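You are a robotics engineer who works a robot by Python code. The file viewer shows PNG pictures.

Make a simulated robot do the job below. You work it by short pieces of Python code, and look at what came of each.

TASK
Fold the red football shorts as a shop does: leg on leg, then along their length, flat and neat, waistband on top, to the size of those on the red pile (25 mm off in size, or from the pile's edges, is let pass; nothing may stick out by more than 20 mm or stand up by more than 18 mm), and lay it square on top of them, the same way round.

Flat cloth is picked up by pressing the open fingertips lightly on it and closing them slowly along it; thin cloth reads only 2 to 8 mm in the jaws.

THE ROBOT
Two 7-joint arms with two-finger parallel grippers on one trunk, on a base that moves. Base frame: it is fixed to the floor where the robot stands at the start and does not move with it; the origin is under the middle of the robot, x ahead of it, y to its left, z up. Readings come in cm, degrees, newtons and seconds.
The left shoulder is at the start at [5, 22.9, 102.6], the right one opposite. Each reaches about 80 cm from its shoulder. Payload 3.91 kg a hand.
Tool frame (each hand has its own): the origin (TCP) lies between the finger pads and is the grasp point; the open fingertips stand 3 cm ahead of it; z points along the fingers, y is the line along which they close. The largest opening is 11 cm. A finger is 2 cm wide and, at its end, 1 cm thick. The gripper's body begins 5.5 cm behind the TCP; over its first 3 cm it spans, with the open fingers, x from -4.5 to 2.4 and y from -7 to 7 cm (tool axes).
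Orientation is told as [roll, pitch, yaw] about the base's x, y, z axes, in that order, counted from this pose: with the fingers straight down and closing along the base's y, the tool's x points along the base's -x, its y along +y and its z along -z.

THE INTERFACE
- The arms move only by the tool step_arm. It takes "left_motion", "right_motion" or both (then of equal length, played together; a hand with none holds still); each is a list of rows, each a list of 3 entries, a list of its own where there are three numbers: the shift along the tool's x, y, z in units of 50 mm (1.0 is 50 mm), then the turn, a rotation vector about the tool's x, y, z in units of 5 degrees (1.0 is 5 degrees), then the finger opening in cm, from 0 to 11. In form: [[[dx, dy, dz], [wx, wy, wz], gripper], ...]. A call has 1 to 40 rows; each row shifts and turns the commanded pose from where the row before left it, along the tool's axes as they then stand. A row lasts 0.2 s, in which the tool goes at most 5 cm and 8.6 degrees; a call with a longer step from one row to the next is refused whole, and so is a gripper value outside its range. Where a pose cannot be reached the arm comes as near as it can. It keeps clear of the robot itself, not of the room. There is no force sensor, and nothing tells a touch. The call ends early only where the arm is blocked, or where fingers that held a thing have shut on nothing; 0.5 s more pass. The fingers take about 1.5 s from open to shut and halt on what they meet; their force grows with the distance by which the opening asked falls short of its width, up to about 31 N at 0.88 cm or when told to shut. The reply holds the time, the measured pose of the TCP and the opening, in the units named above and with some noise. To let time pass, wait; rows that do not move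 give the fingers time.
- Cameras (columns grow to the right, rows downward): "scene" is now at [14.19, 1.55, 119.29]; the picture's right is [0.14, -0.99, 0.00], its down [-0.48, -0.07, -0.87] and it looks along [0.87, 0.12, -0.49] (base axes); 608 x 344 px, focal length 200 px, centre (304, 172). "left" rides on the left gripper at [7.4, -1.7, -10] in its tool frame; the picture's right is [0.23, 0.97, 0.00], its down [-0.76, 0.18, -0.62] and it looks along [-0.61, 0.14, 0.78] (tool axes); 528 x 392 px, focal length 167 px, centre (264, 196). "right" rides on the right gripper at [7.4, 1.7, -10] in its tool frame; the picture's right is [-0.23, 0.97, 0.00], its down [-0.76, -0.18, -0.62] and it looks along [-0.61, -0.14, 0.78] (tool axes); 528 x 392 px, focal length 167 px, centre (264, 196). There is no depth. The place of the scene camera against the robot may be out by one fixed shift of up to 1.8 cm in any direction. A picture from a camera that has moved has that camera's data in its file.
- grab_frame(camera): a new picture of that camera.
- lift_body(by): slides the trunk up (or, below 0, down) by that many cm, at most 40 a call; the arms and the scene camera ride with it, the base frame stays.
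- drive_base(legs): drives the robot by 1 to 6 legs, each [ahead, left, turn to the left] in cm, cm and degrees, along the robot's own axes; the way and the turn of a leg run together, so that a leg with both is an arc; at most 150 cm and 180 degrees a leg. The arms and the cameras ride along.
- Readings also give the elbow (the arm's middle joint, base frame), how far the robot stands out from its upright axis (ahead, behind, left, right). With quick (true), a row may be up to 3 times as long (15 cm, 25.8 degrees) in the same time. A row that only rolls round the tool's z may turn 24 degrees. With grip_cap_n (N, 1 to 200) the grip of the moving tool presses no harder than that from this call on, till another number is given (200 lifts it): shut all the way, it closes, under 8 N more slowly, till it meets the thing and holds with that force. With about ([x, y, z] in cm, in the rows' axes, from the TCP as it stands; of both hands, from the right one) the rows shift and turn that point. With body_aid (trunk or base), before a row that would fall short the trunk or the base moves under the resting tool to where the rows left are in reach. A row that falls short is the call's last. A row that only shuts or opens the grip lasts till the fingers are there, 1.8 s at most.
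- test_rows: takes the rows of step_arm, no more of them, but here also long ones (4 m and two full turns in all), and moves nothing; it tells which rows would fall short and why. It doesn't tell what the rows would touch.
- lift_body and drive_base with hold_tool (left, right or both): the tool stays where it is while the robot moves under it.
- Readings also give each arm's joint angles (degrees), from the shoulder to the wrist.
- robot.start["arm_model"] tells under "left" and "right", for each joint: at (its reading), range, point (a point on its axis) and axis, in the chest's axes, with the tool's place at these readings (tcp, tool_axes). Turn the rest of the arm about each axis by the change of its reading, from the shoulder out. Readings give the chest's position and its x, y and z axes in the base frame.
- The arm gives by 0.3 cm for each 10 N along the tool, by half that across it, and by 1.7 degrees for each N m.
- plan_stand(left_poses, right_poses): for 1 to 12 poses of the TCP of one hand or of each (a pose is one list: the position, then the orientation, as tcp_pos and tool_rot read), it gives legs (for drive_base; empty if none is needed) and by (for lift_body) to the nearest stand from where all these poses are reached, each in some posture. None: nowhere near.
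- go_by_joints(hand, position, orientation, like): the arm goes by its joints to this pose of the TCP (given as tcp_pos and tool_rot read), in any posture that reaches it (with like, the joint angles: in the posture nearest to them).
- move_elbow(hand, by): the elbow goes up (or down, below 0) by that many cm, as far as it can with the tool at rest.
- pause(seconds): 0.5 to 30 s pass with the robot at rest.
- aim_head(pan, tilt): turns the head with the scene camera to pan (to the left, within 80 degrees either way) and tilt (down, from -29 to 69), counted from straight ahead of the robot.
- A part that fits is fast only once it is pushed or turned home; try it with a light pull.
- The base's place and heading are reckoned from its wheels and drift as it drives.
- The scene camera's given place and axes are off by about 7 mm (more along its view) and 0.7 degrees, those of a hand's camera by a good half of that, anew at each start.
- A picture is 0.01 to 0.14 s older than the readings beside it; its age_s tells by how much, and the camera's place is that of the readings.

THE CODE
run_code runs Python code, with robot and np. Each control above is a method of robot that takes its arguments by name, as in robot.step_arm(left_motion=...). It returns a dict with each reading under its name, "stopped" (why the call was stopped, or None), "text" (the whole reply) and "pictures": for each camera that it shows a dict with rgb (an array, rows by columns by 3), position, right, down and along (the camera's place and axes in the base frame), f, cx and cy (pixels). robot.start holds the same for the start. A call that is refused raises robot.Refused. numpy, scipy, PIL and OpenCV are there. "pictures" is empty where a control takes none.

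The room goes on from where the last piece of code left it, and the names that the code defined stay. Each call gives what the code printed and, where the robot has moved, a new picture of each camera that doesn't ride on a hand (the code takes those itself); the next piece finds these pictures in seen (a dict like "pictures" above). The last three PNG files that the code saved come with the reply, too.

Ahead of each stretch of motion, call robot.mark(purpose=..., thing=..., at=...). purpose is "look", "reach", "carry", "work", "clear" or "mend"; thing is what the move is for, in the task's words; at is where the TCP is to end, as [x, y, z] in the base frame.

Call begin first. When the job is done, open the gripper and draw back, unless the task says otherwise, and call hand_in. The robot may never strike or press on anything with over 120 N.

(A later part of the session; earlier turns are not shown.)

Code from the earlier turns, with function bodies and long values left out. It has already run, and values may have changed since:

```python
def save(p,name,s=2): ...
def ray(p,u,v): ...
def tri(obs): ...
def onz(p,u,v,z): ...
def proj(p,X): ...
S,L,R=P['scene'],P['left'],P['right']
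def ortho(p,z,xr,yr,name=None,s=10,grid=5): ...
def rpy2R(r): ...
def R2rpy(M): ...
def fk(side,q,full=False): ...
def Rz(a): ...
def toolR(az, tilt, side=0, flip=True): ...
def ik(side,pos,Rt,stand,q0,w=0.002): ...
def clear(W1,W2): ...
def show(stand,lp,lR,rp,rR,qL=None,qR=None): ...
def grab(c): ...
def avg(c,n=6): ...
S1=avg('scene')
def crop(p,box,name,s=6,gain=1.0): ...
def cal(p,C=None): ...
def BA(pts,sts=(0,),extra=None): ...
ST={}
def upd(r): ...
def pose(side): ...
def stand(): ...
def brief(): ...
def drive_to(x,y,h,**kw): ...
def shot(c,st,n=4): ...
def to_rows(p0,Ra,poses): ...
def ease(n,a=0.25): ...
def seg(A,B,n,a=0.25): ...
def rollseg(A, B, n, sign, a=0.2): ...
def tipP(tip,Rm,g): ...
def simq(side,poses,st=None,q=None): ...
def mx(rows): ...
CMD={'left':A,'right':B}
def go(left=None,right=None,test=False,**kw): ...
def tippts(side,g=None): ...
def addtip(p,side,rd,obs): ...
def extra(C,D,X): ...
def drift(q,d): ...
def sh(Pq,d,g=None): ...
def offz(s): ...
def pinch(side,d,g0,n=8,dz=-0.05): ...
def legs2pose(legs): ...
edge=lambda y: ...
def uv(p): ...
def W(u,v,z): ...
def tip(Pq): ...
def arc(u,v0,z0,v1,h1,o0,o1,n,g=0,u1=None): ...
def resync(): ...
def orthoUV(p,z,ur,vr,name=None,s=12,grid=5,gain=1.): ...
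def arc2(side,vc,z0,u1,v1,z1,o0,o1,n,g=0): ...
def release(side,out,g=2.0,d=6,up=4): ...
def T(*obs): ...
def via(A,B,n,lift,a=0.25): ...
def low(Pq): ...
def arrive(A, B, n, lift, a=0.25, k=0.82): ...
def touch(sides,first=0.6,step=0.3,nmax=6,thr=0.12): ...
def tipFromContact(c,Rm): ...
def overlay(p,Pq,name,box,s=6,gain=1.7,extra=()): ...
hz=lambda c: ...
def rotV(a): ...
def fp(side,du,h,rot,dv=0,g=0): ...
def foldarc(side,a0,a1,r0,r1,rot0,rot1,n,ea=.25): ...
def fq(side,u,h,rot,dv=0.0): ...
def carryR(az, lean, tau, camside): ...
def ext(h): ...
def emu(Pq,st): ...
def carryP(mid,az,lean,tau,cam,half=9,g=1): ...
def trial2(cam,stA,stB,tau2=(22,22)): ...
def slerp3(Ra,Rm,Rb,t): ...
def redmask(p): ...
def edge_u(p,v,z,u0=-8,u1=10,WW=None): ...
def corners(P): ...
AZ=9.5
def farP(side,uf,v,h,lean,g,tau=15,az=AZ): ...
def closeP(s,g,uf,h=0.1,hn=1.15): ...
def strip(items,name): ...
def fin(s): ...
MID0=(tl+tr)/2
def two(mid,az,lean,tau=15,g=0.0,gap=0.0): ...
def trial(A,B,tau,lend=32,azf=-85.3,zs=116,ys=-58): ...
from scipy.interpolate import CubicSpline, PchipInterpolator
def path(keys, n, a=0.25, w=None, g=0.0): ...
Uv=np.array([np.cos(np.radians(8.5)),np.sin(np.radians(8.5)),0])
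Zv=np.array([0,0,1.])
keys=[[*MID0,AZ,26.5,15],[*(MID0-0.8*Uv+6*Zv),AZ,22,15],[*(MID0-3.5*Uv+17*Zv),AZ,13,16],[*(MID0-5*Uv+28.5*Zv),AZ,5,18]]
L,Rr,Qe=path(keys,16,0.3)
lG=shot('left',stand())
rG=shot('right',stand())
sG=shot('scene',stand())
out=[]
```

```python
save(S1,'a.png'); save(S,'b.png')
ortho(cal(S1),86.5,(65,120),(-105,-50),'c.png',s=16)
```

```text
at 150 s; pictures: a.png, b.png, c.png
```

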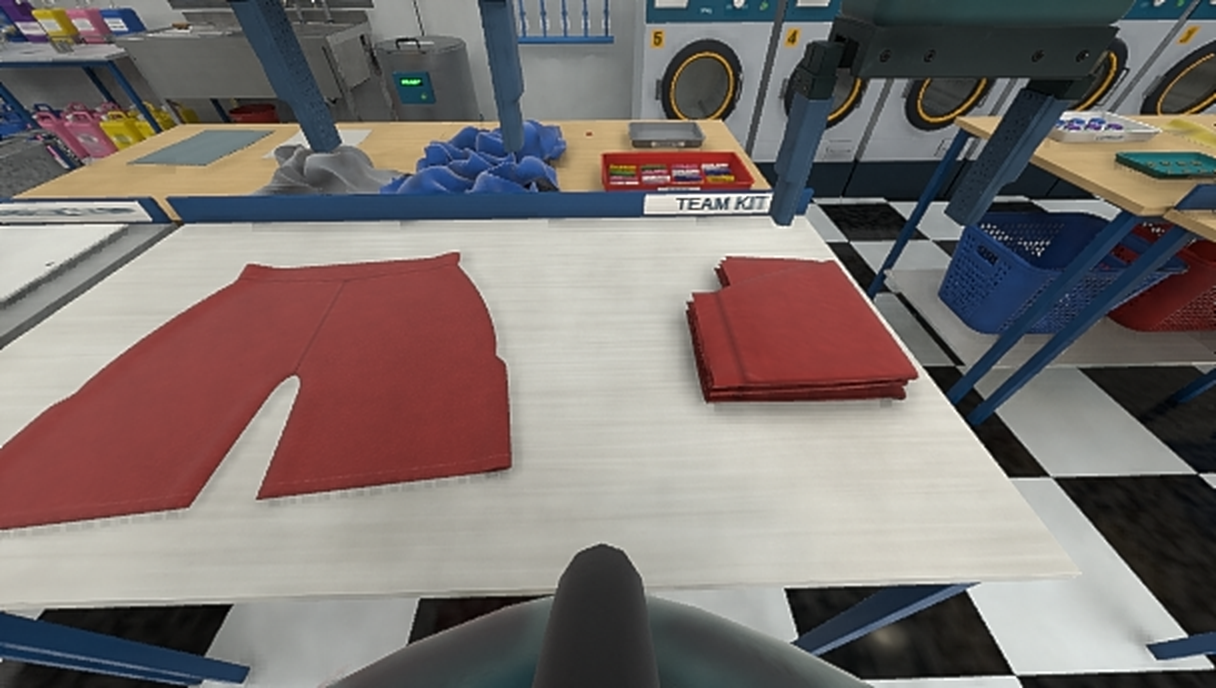

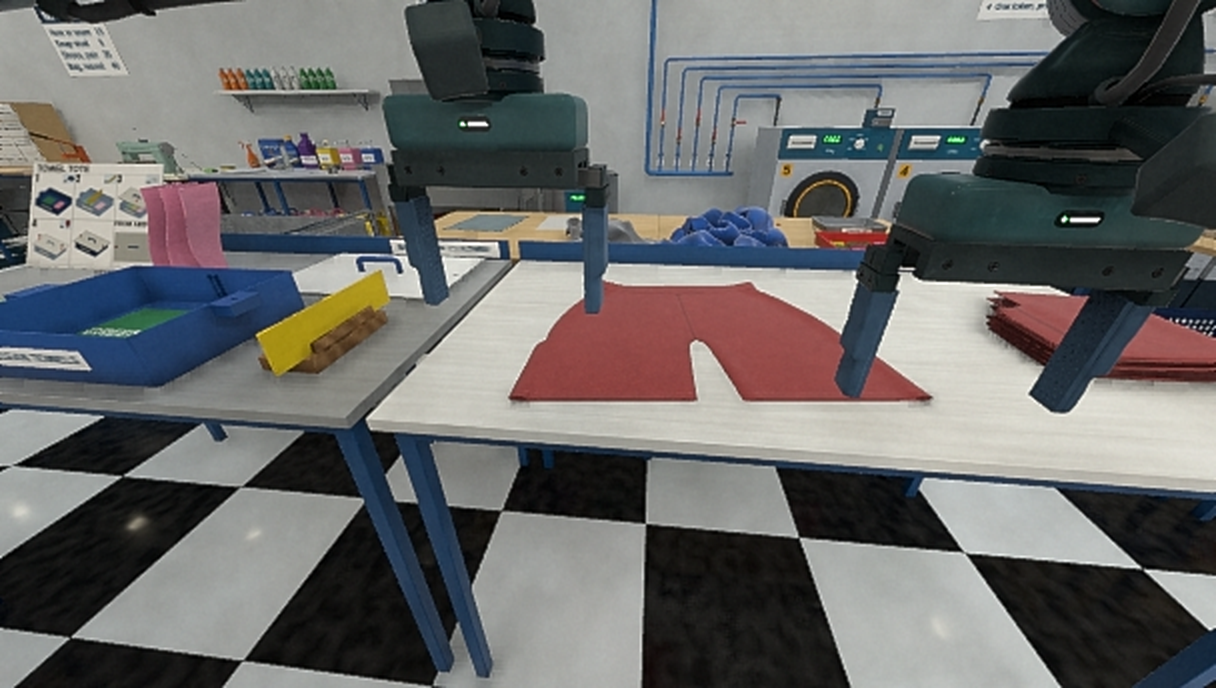

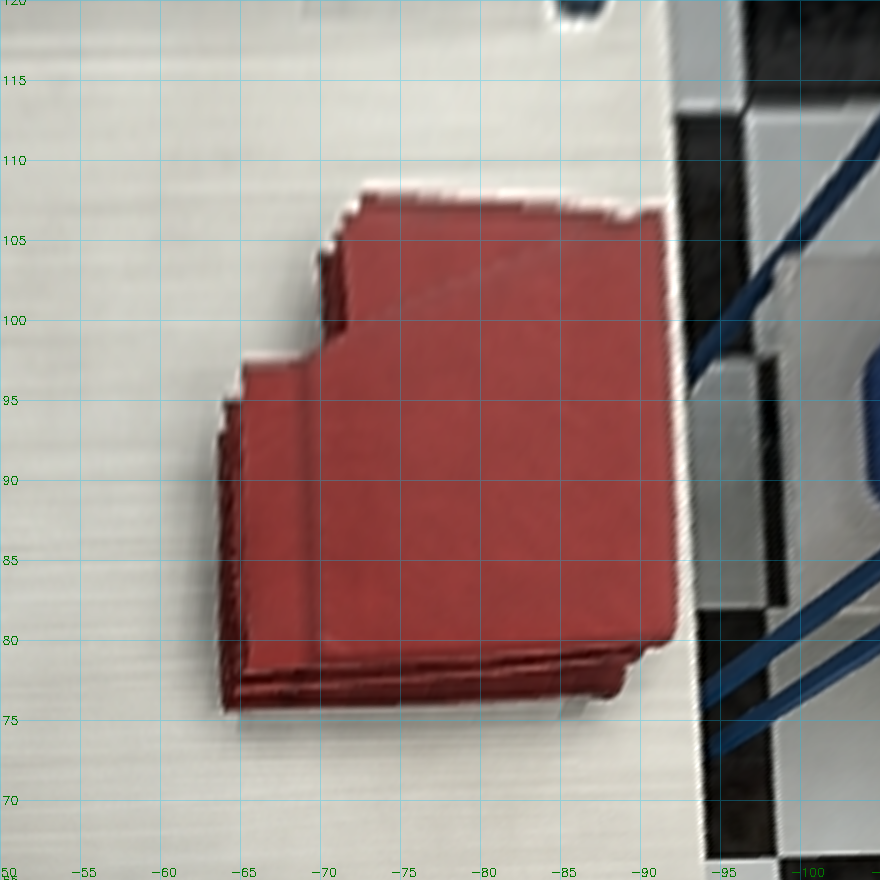

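```python
def legs_through(pts):
    x,y,h=ST['robot x, y, heading']; x,y=stand()[:2]; legs=[]
    for X,Y,H in pts:
        d=(Rz(-h)@[X-x,Y-y,0])[:2]; th=np.radians(H-h)
        M=np.eye(2) if abs(th)<1e-3 else np.array([[np.sin(th),-(1-np.cos(th))],[1-np.cos(th),np.sin(th)]])/th
        a,l=np.linalg.solve(M,d); legs.append([float(a),float(l),float(H-h)]); x,y,h=X,Y,H
    return legs
lg=legs_through([(31.5,-27,-18),(35.5,-50,-42)]); print(lg)
robot.mark(purpose='carry',thing='folded red football shorts',at=[93.2,-87.5,91.5])
r=robot.drive_base(legs=lg); upd(r); print(r['stopped']); print(r['text'][:400]); brief()
sH=shot('scene',stand()); save(sH,'s.png')
```

```text
[[-3.496993631734716, -23.945304068953316, -27.7], [15.07406390241408, -18.050257311165602, -24.0]]
None
time_s: 155.1
left_tcp_pos: [73.77, -68.28, 114.66]
left_tool_rot: [-5.4, 17.8, -133.3]
left_grip_width: 0.94
left_joint angles: [138.8, 20.6, -115.9, 94.4, -50.0, 102.0, 149.2]
left_elbow: [75.9, -44.0, 134.4]
right_tcp_pos: [61.19, -80.61, 115.26]
right_tool_rot: [-5.2, 17.9, -133.2]
right_grip_width: 0.88
right_joint angles: [122.6, 32.5, -92.5, 100.2, -49.5, 84.3, -18.9]
right_elbow: [31.79, -
left [73.77, -68.28, 114.66] [-5.4, 17.8, -133.3] grip 0.94 q [138.8, 20.6, -115.9, 94.4, -50.0, 102.0, 149.2] elb [75.9, -44.0, 134.4]
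right [61.19, -80.61, 115.26] [-5.2, 17.9, -133.2] grip 0.88 q [122.6, 32.5, -92.5, 100.2, -49.5, 84.3, -18.9] elb [31.79, -98.4, 127.3]
base [36.0, -51.71, -41.2] chest [35.76, -51.57, 112.68] t 155.1 stopped None
at 155 s; pictures: scene, s.png
```

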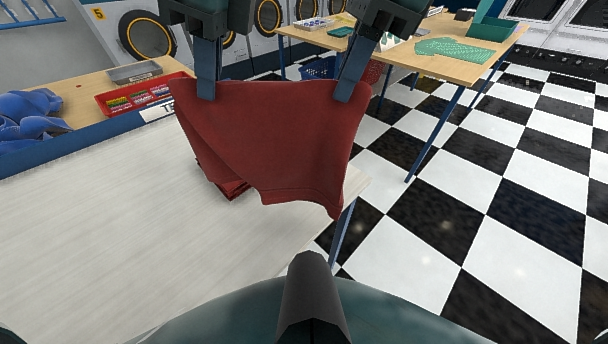

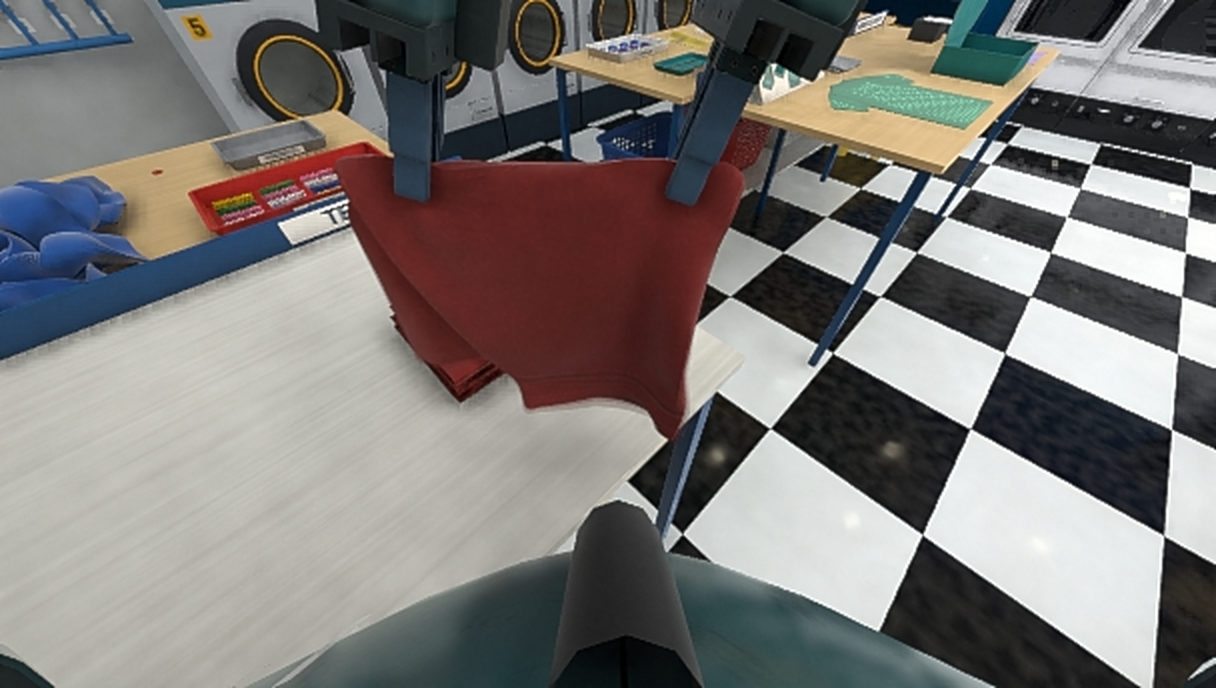

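```python
resync(); print(CMD['left'][2],CMD['right'][2])
b=stand(); dh=b[2]-9.7
m=(tip(CMD['left'])+tip(CMD['right']))/2; print(m,dh)
a_,b_=two(m,AZ+dh,5,18); print((a_[0]-CMD['left'][0]).round(2),(b_[0]-CMD['right'][0]).round(2))
keys=[[*m,AZ+dh,5,18],[80.5,-66,115,-62,7,20.5],[91.1,-59.5,114.8,-85.3,8,22]]
L,Rr,Qe=path(keys,18,0.4)
go(left=L,right=Rr,test=True)
```

```text
0.0 0.0
[ 67.90554609 -73.58819392 112.11662726] -50.900000000000006
[ 0.05  0.03 -0.03] [-0.05 -0.04  0.02]
every row is in reach [(np.float64(2.6), np.float64(4.4)), (np.float64(2.7), np.float64(4.4))]
at 158 s; pictures: scene
```

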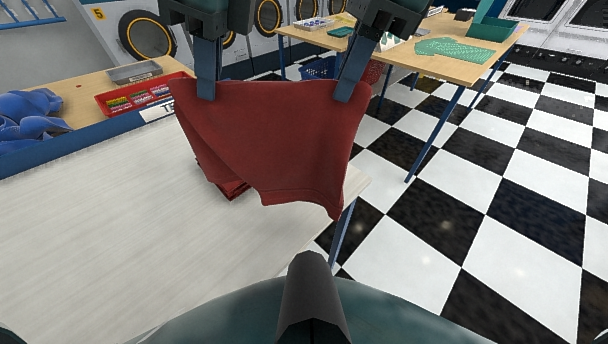

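```python
go(left=L,right=Rr); brief()
import time; time.sleep(1.5)
lI=shot('left',stand()); rI=shot('right',stand()); sI=shot('scene',stand())
save(lI,'l.png'); save(rI,'r.png'); crop(sI,(60,0,400,280),'s.png',s=4,gain=1.3)
```

```text
left off [-0.04 -0.02 -0.04] [-0.   0.1  0. ] grip 0.88 tip [ 99.92 -59.45 114.43]
right off [ 0.01  0.   -0.04] [-0.1  0.1  0.1] grip 0.8 tip [ 82.24 -59.58 115.08]
left [98.84, -59.93, 117.19] [-8.6, 21.7, -178.5] grip 0.88 q [135.6, 40.2, -122.5, 77.3, -81.2, 98.7, 70.6] elb [80.59, -35.58, 129.7]
right [81.16, -60.05, 117.84] [-8.5, 21.7, -178.4] grip 0.8 q [131.1, -17.9, -98.1, 57.3, -49.8, 71.6, 30.0] elb [48.41, -77.99, 131.51]
base [36.0, -51.74, -41.2] chest [35.79, -51.56, 112.69] t 161.7 stopped None
at 162 s; pictures: scene, l.png, r.png, s.png
```

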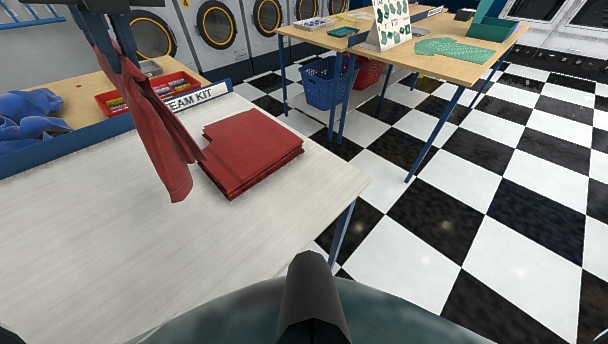

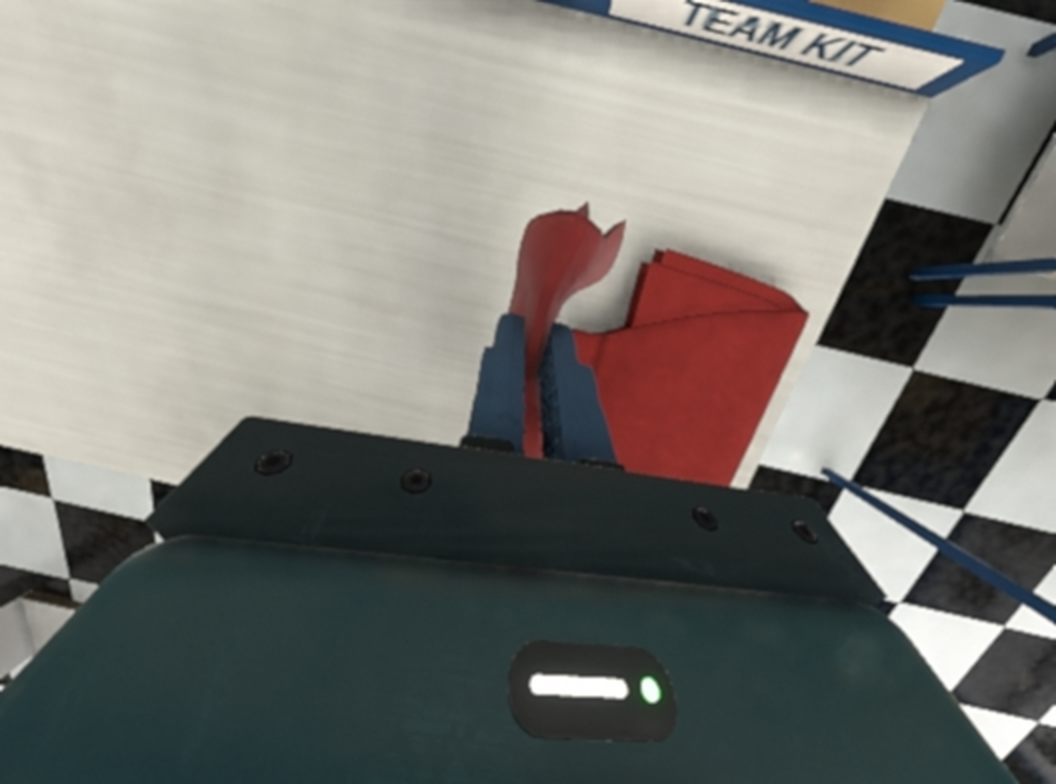

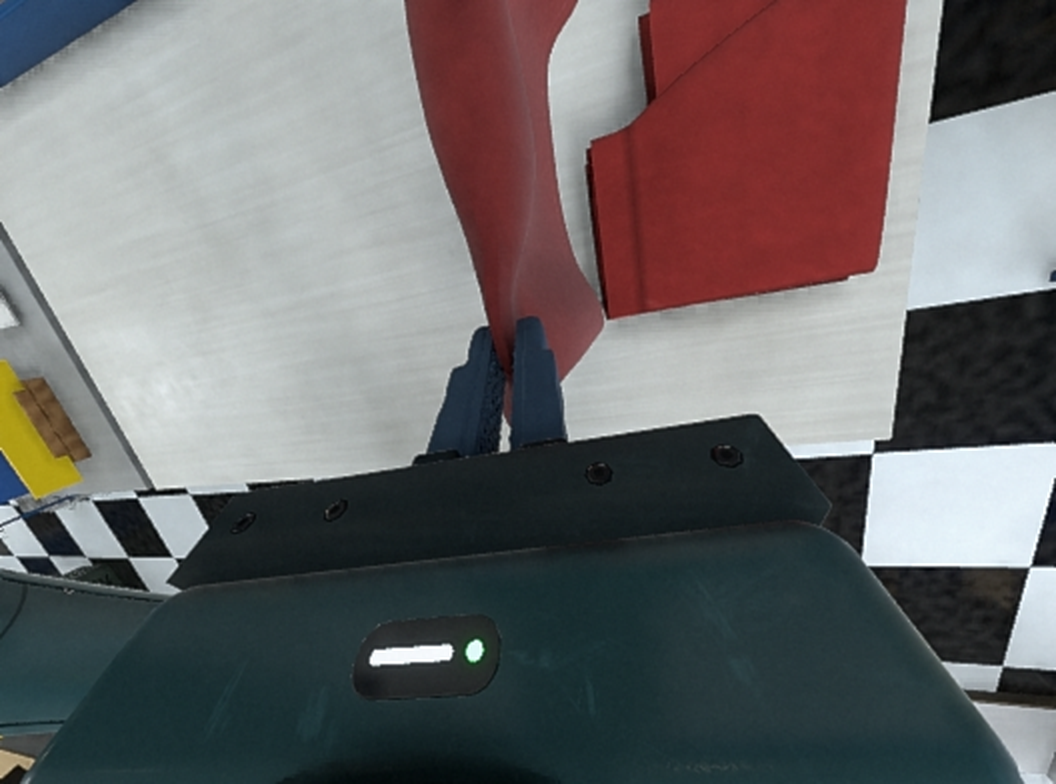

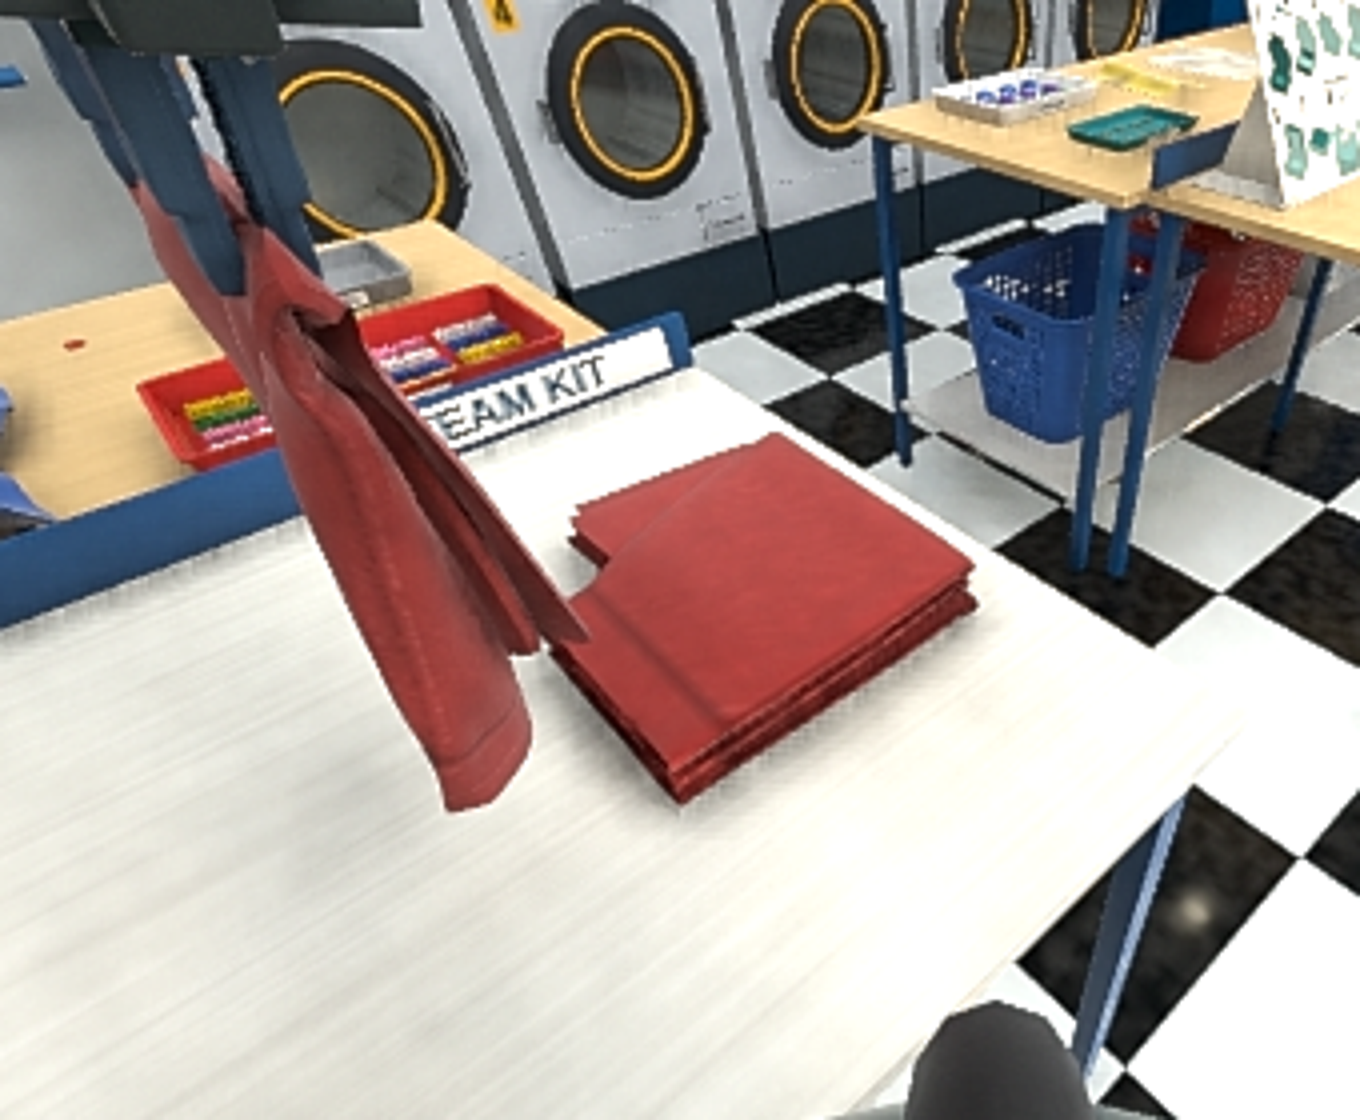

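```python
strip([lambda n:ortho(cal(sI),86.5,(70,115),(-98,-55),n,s=12),lambda n:ortho(cal(lI),86.2,(70,115),(-98,-55),n,s=12),lambda n:ortho(cal(rI),86.8,(70,115),(-98,-55),n,s=12)],'o.png')
crop(sI,(150,90,320,220),'s.png',s=8,gain=1.6)
strip([lambda n:crop(lI,(240,80,420,250),n,s=5,gain=1.5),lambda n:crop(rI,(260,0,460,200),n,s=4,gain=1.4)],'h.png')
print('lower inner hem',tri([(cal(sI),206.75,160),(cal(rI),303,160)]))
```

```text
lower inner hem (array([ 80.4 , -63.68,  96.8 ]), [0.43, 0.43])
at 162 s; pictures: o.png, s.png, h.png
```

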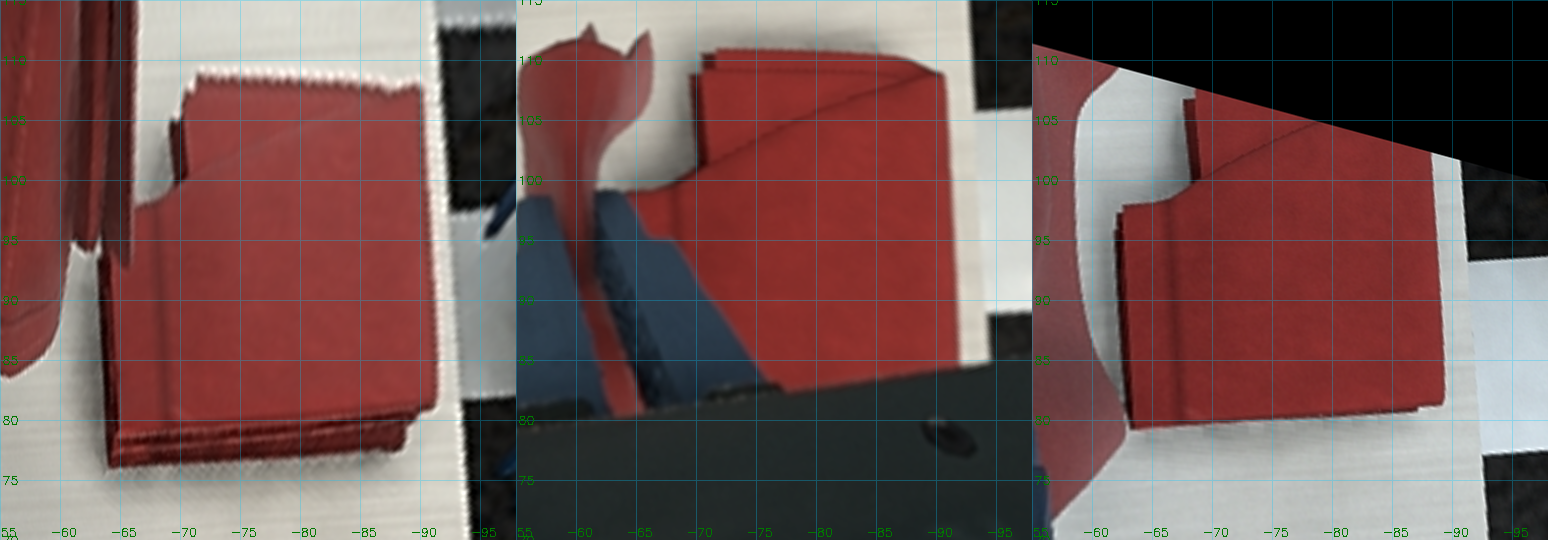

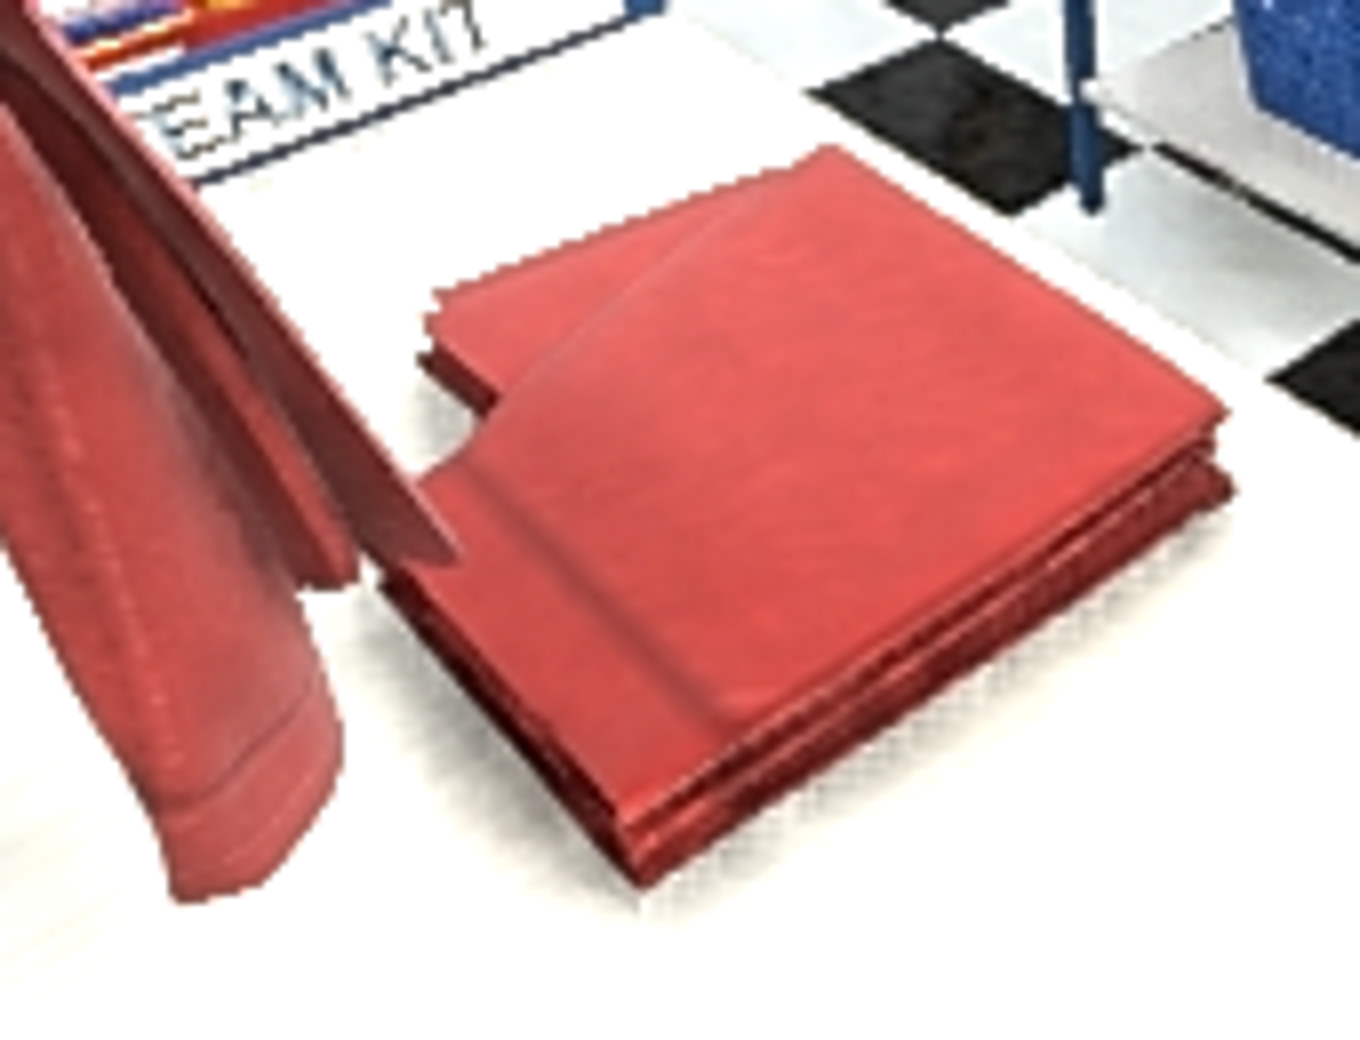

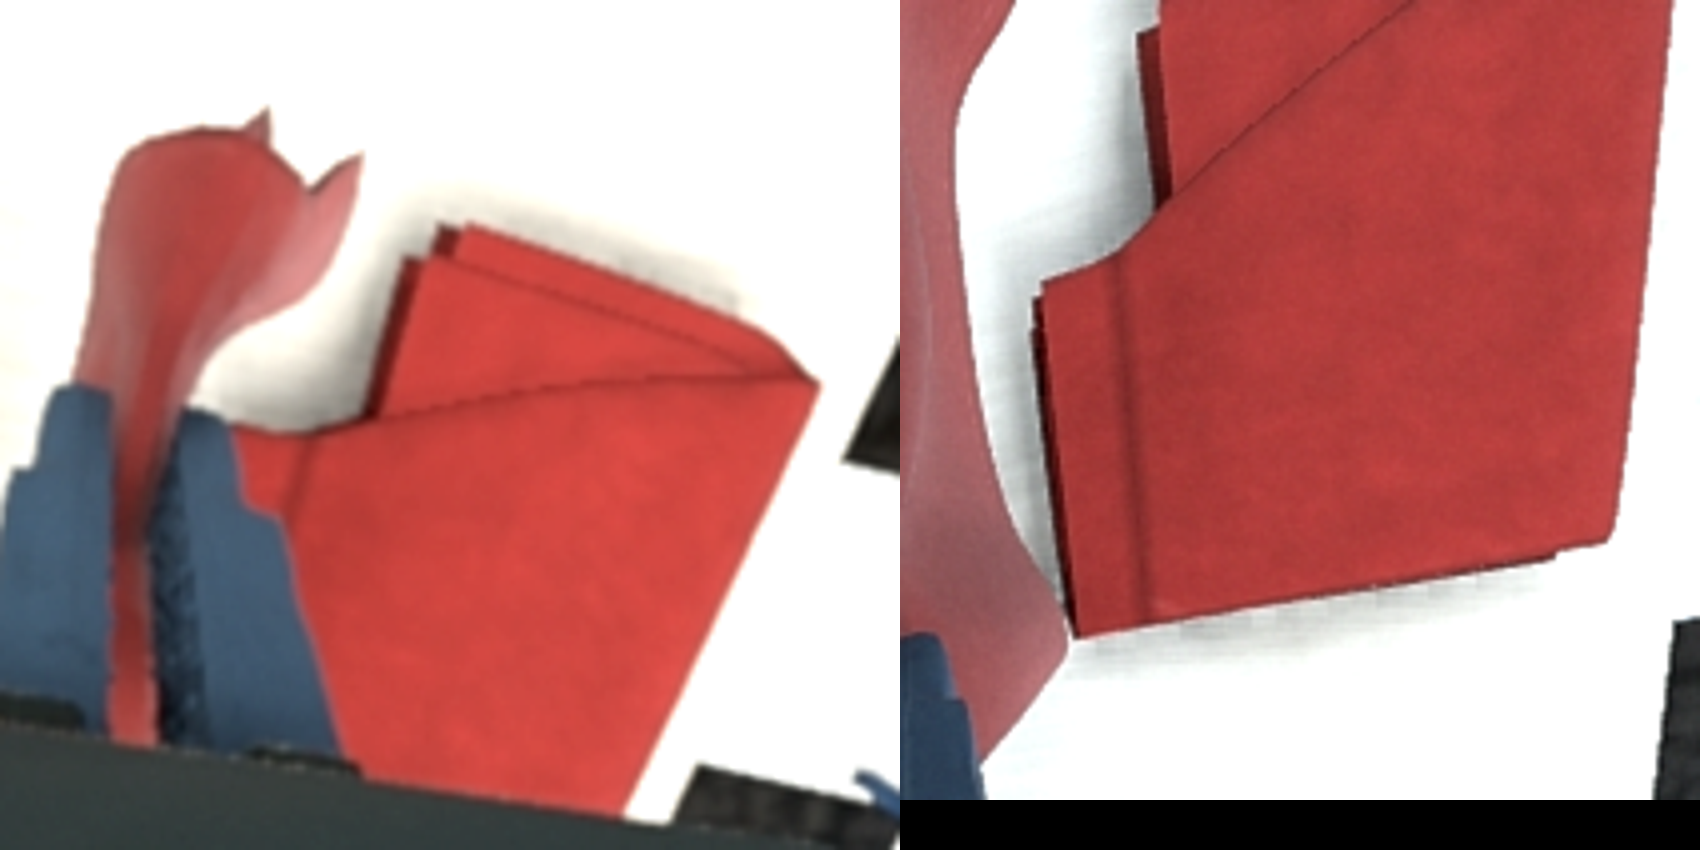

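```python
print('leg foot',onz(cal(lI),412.5,235,0).round(1),'corner',onz(cal(rI),445,219.5,82.55).round(1),onz(cal(sI),372.5,180,82.3).round(1))
print('edge', [onz(cal(sI),u,v,82.3).round(1) for u,v in ((312,240),(290,262))])
print('NL',tri([(cal(sI),150+622/8,90+818/8),(cal(rI),260+(1078-900)/4,636/4)]))
print('NR',tri([(cal(sI),150+1228/8,90+411/8),(cal(rI),260+(1612-900)/4,538/4)]))
print('FR',tri([(cal(sI),150+832/8,90+143/8),(cal(lI),240+820/5,80+384/5)]))
print('WO',tri([(cal(sI),150+415/8,90+482/8),(cal(rI),260+(1043-900)/4,283/4)]))
print('HO',tri([(cal(sI),150+432/8,90+293/8),(cal(lI),240+466/5,80+222/5)]))
def trial2(keysA,keysB,B):
    seq=[two(k[:3],*k[3:]) for k in keysA]+[tuple(emu(p,B) for p in two(k[:3],*k[3:])) for k in keysB]
    go(left=[s[0] for s in seq],right=[s[1] for s in seq],test=True)
kA=[[91.5,-61,108,-85,10,22],[91.8,-63.5,104.6,-85,14,22],[92.2,-68.5,103.4,-85,20,22],[92.6,-73.5,102.2,-85,25,22]]
kB=[kA[-1],[93.2,-81,95,-85,29,22],[93.8,-88.3,88.5,-85,32,22],[93.8,-92,88,-85,15,22]]
trial2(kA,kB,(36,-68,-42,112.7))
trial2(kA,kB,(36.5,-68,-42,112.7))
trial2(kA,kB,(36.5,-67,-45,112.7))
```

```text
leg foot [  68.8 -189.7    0. ] corner [ 60.5 -96.4  82.6] [ 59.5 -97.9  82.3]
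edge [array([ 58. , -73.4,  82.3]), array([ 57.5, -66.8,  82.3])]
NL (array([ 79.24, -64.13,  86.17]), [0.75, 0.75])
NR (array([ 81.3 , -90.52,  86.15]), [0.71, 0.71])
FR (array([108.89, -90.63,  85.88]), [0.08, 0.08])
WO (array([ 97.37, -64.37,  87.19]), [1.77, 1.77])
HO (array([111.23, -71.9 ,  84.94]), [0.05, 0.05])
every row is in reach [(np.float64(17.3), np.float64(17.0)), (np.float64(17.1), np.float64(17.0))]
every row is in reach [(np.float64(17.3), np.float64(17.0)), (np.float64(17.1), np.float64(17.0))]
every row is in reach [(np.float64(19.7), np.float64(17.0)), (np.float64(18.5), np.float64(17.0))]
at 162 s; pictures: scene
```

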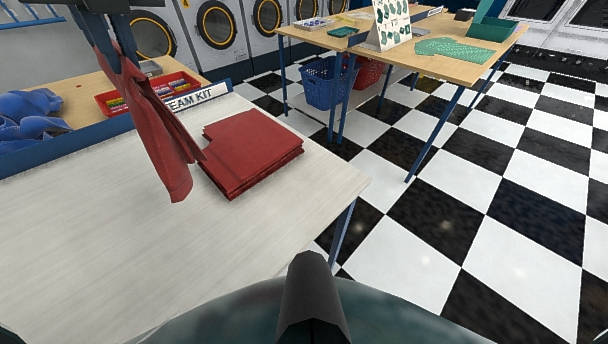

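```python
keys=[[91.1,-59.5,114.8,-85.3,8,22],[91.4,-60.3,108.8,-85.2,10,22],[91.7,-63.2,104.7,-85.1,14,22],[92.1,-68.3,103.2,-85,20,22],[92.6,-73.5,102.0,-85,25,22]]
L,Rr,Qe=path(keys,24,0.2)
go(left=L,right=Rr,test=True)
go(left=L,right=Rr); brief()
lJ=shot('left',stand()); rJ=shot('right',stand()); sJ=shot('scene',stand())
save(lJ,'l.png'); save(rJ,'r.png'); crop(sJ,(140,50,330,220),'s.png',s=7,gain=1.5)
```

```text
every row is in reach [(np.float64(1.3), np.float64(1.3)), (np.float64(1.3), np.float64(1.3))]
left off [-0.07  0.   -0.06] [-0.1 -0.2 -0.2] grip 0.86 tip [101.41 -73.39 101.62]
right off [ 0.03  0.05 -0.08] [-0.4 -0.   0.1] grip 0.78 tip [ 83.77 -73.59 102.24]
left [100.38, -74.65, 104.14] [-26.6, 20.1, 175.1] grip 0.86 q [105.2, 3.9, -125.2, 28.5, -84.1, 100.0, 58.1] elb [77.68, -57.3, 119.71]
right [82.75, -74.84, 104.77] [-26.3, 19.9, 175.5] grip 0.78 q [108.0, 1.7, -103.2, 65.0, -49.3, 59.6, 13.3] elb [47.41, -90.9, 121.81]
base [36.0, -51.74, -41.2] chest [35.77, -51.57, 112.67] t 167.3 stopped None
at 168 s; pictures: scene, l.png, r.png, s.png
```

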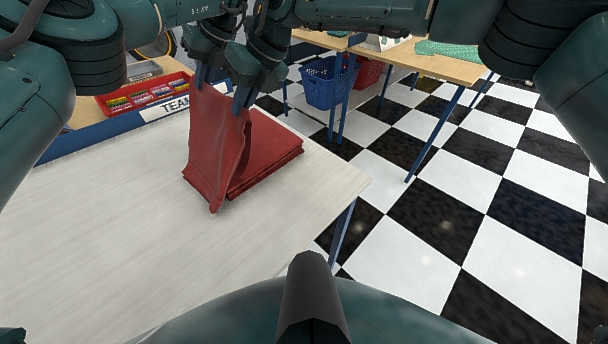

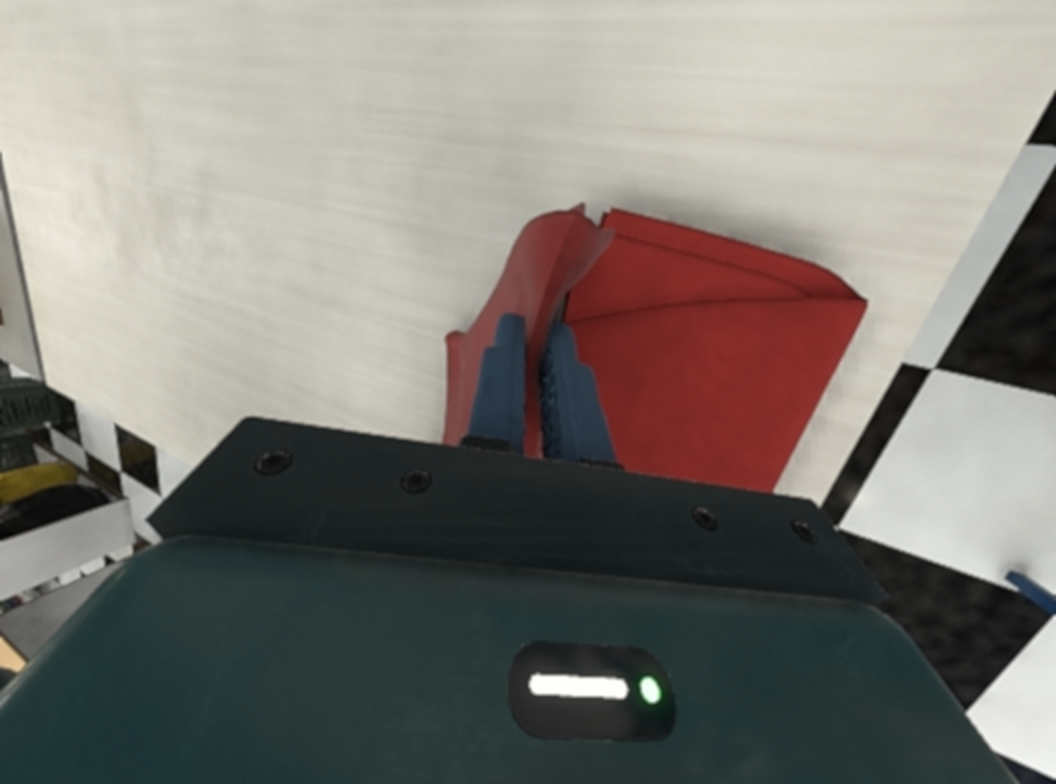

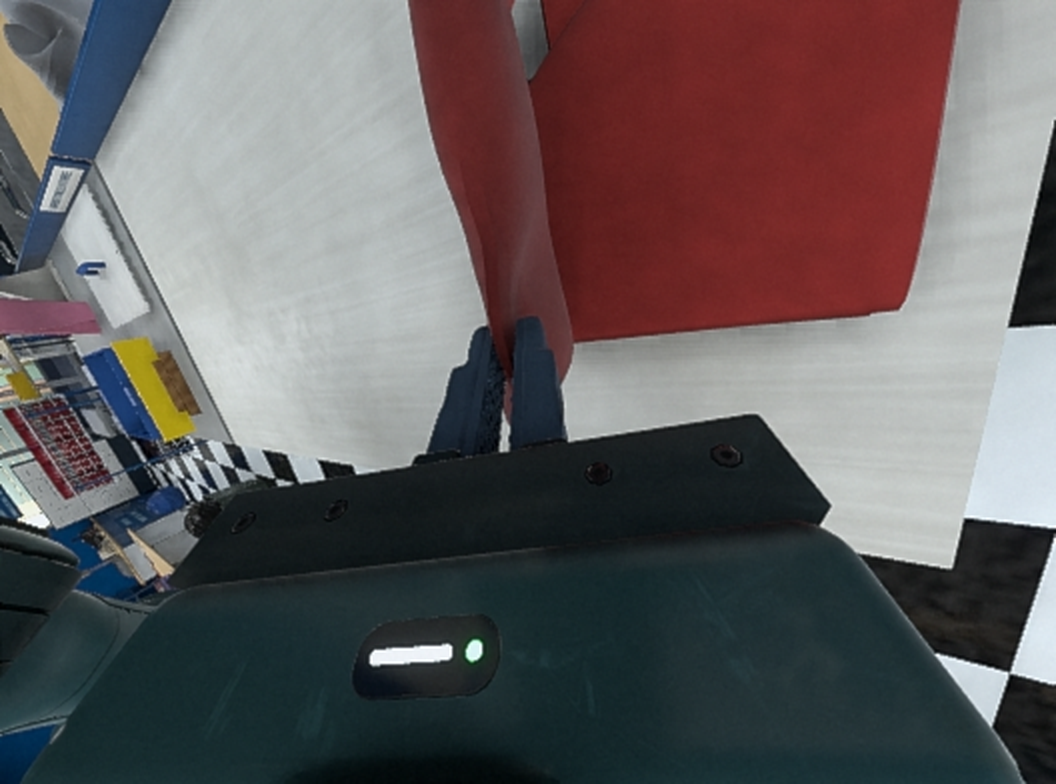

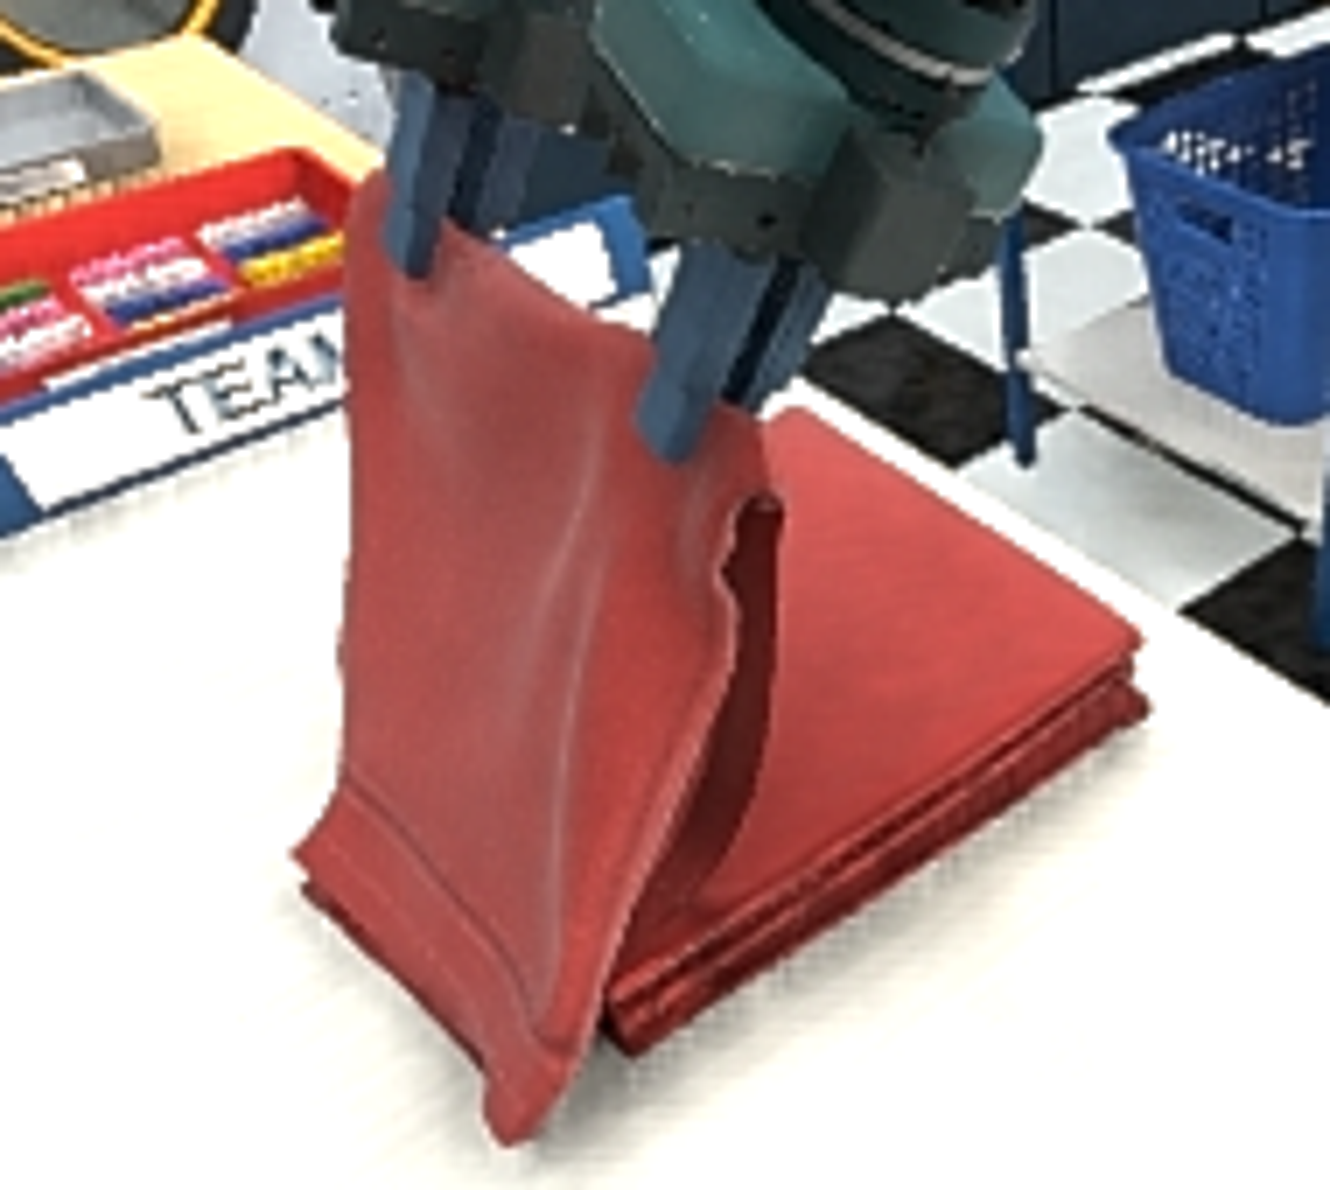

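```python
crop(lJ,(210,80,350,200),'h.png',s=9,gain=1.7)
strip([lambda n:ortho(cal(sJ),86.1,(70,115),(-98,-55),n,s=12),lambda n:ortho(cal(lJ),85.7,(70,115),(-98,-55),n,s=12),lambda n:ortho(cal(rJ),86.4,(70,115),(-98,-55),n,s=12)],'o.png')
overlay(sJ,[pose('left'),pose('right')],'ov.png',(170,50,290,140),s=9)
print('NR',tri([(cal(sI),150+1228/8,90+411/8),(cal(rJ),451.5,153)]),tri([(cal(rI),260+(1612-900)/4,538/4),(cal(rJ),451.5,153)]))
print('FR',tri([(cal(sI),150+832/8,90+143/8),(cal(lJ),433.5,150)]),tri([(cal(lI),240+820/5,80+384/5),(cal(lJ),433.5,150)]))
```

```text
Traceback (most recent call last):
  File "code93", line 3, in <module>
    overlay(sJ,[pose('left'),pose('right')],'ov.png',(170,50,290,140),s=9)
    ~~~~~~~^^^^^^^^^^^^^^^^^^^^^^^^^^^^^^^^^^^^^^^^^^^^^^^^^^^^^^^^^^^^^^^
  File "code43", line 5, in overlay
    pp,Rm,g=P_
    ^^^^^^^
ValueError: not enough values to unpack (expected 3, got 2)
at 168 s; pictures: h.png, o.png
```

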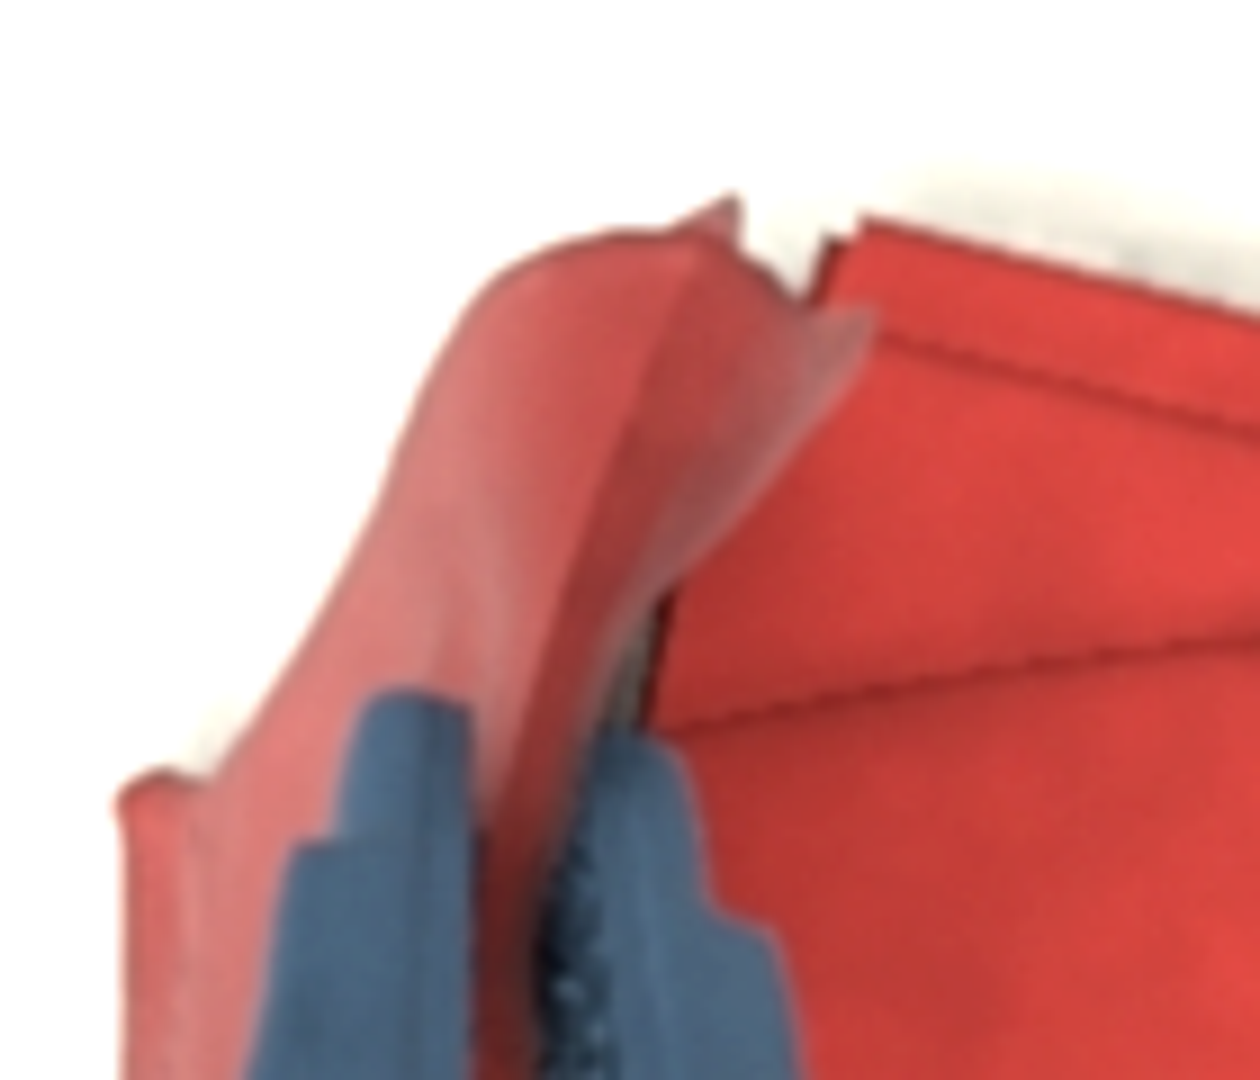

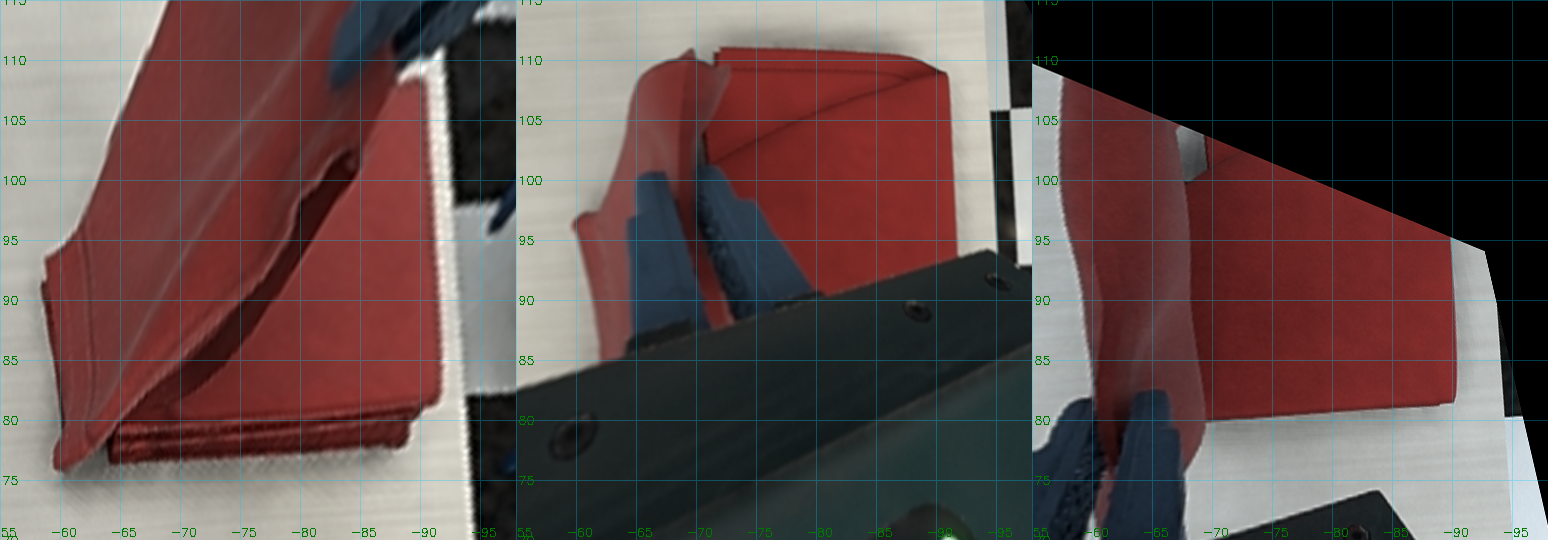

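```python
lg=legs_through([(36.3,-67.5,-42.5)]); print(lg)
r=robot.drive_base(legs=lg,hold_tool='both'); upd(r); print(r['stopped']); brief()
print([ (pose(s)[0]-CMD[s][0]).round(2) for s in ('left','right')])
lK=shot('left',stand()); rK=shot('right',stand()); sK=shot('scene',stand())
crop(sK,(90,40,300,230),'s.png',s=6,gain=1.5)
strip([lambda n:ortho(cal(sK),86.1,(70,115),(-98,-55),n,s=12),lambda n:ortho(cal(lK),85.7,(70,115),(-98,-55),n,s=12),lambda n:ortho(cal(rK),86.4,(70,115),(-98,-55),n,s=12)],'o.png')
overlay(sK,[(*pose('left')[:2],0.86),(*pose('right')[:2],0.8)],'ov.png',(110,40,250,150),s=8)
```

```text
[[11.02325177559258, -11.51280240471746, -1.2999999999999972]]
None
left [100.82, -74.68, 104.14] [-26.4, 19.8, 175.8] grip 0.86 q [124.3, 39.1, -131.3, 82.1, -87.9, 96.5, 74.4] elb [83.89, -55.01, 125.71]
right [83.05, -75.04, 104.77] [-26.7, 20.1, 175.5] grip 0.78 q [114.3, -14.7, -103.8, 68.9, -49.8, 49.6, 31.0] elb [51.4, -99.12, 124.4]
base [36.17, -67.77, -42.5] chest [36.57, -67.83, 112.72] t 171.4 stopped None
[array([ 0.37, -0.03, -0.06]), array([ 0.33, -0.15, -0.08])]
at 172 s; pictures: scene, s.png, o.png, ov.png
```

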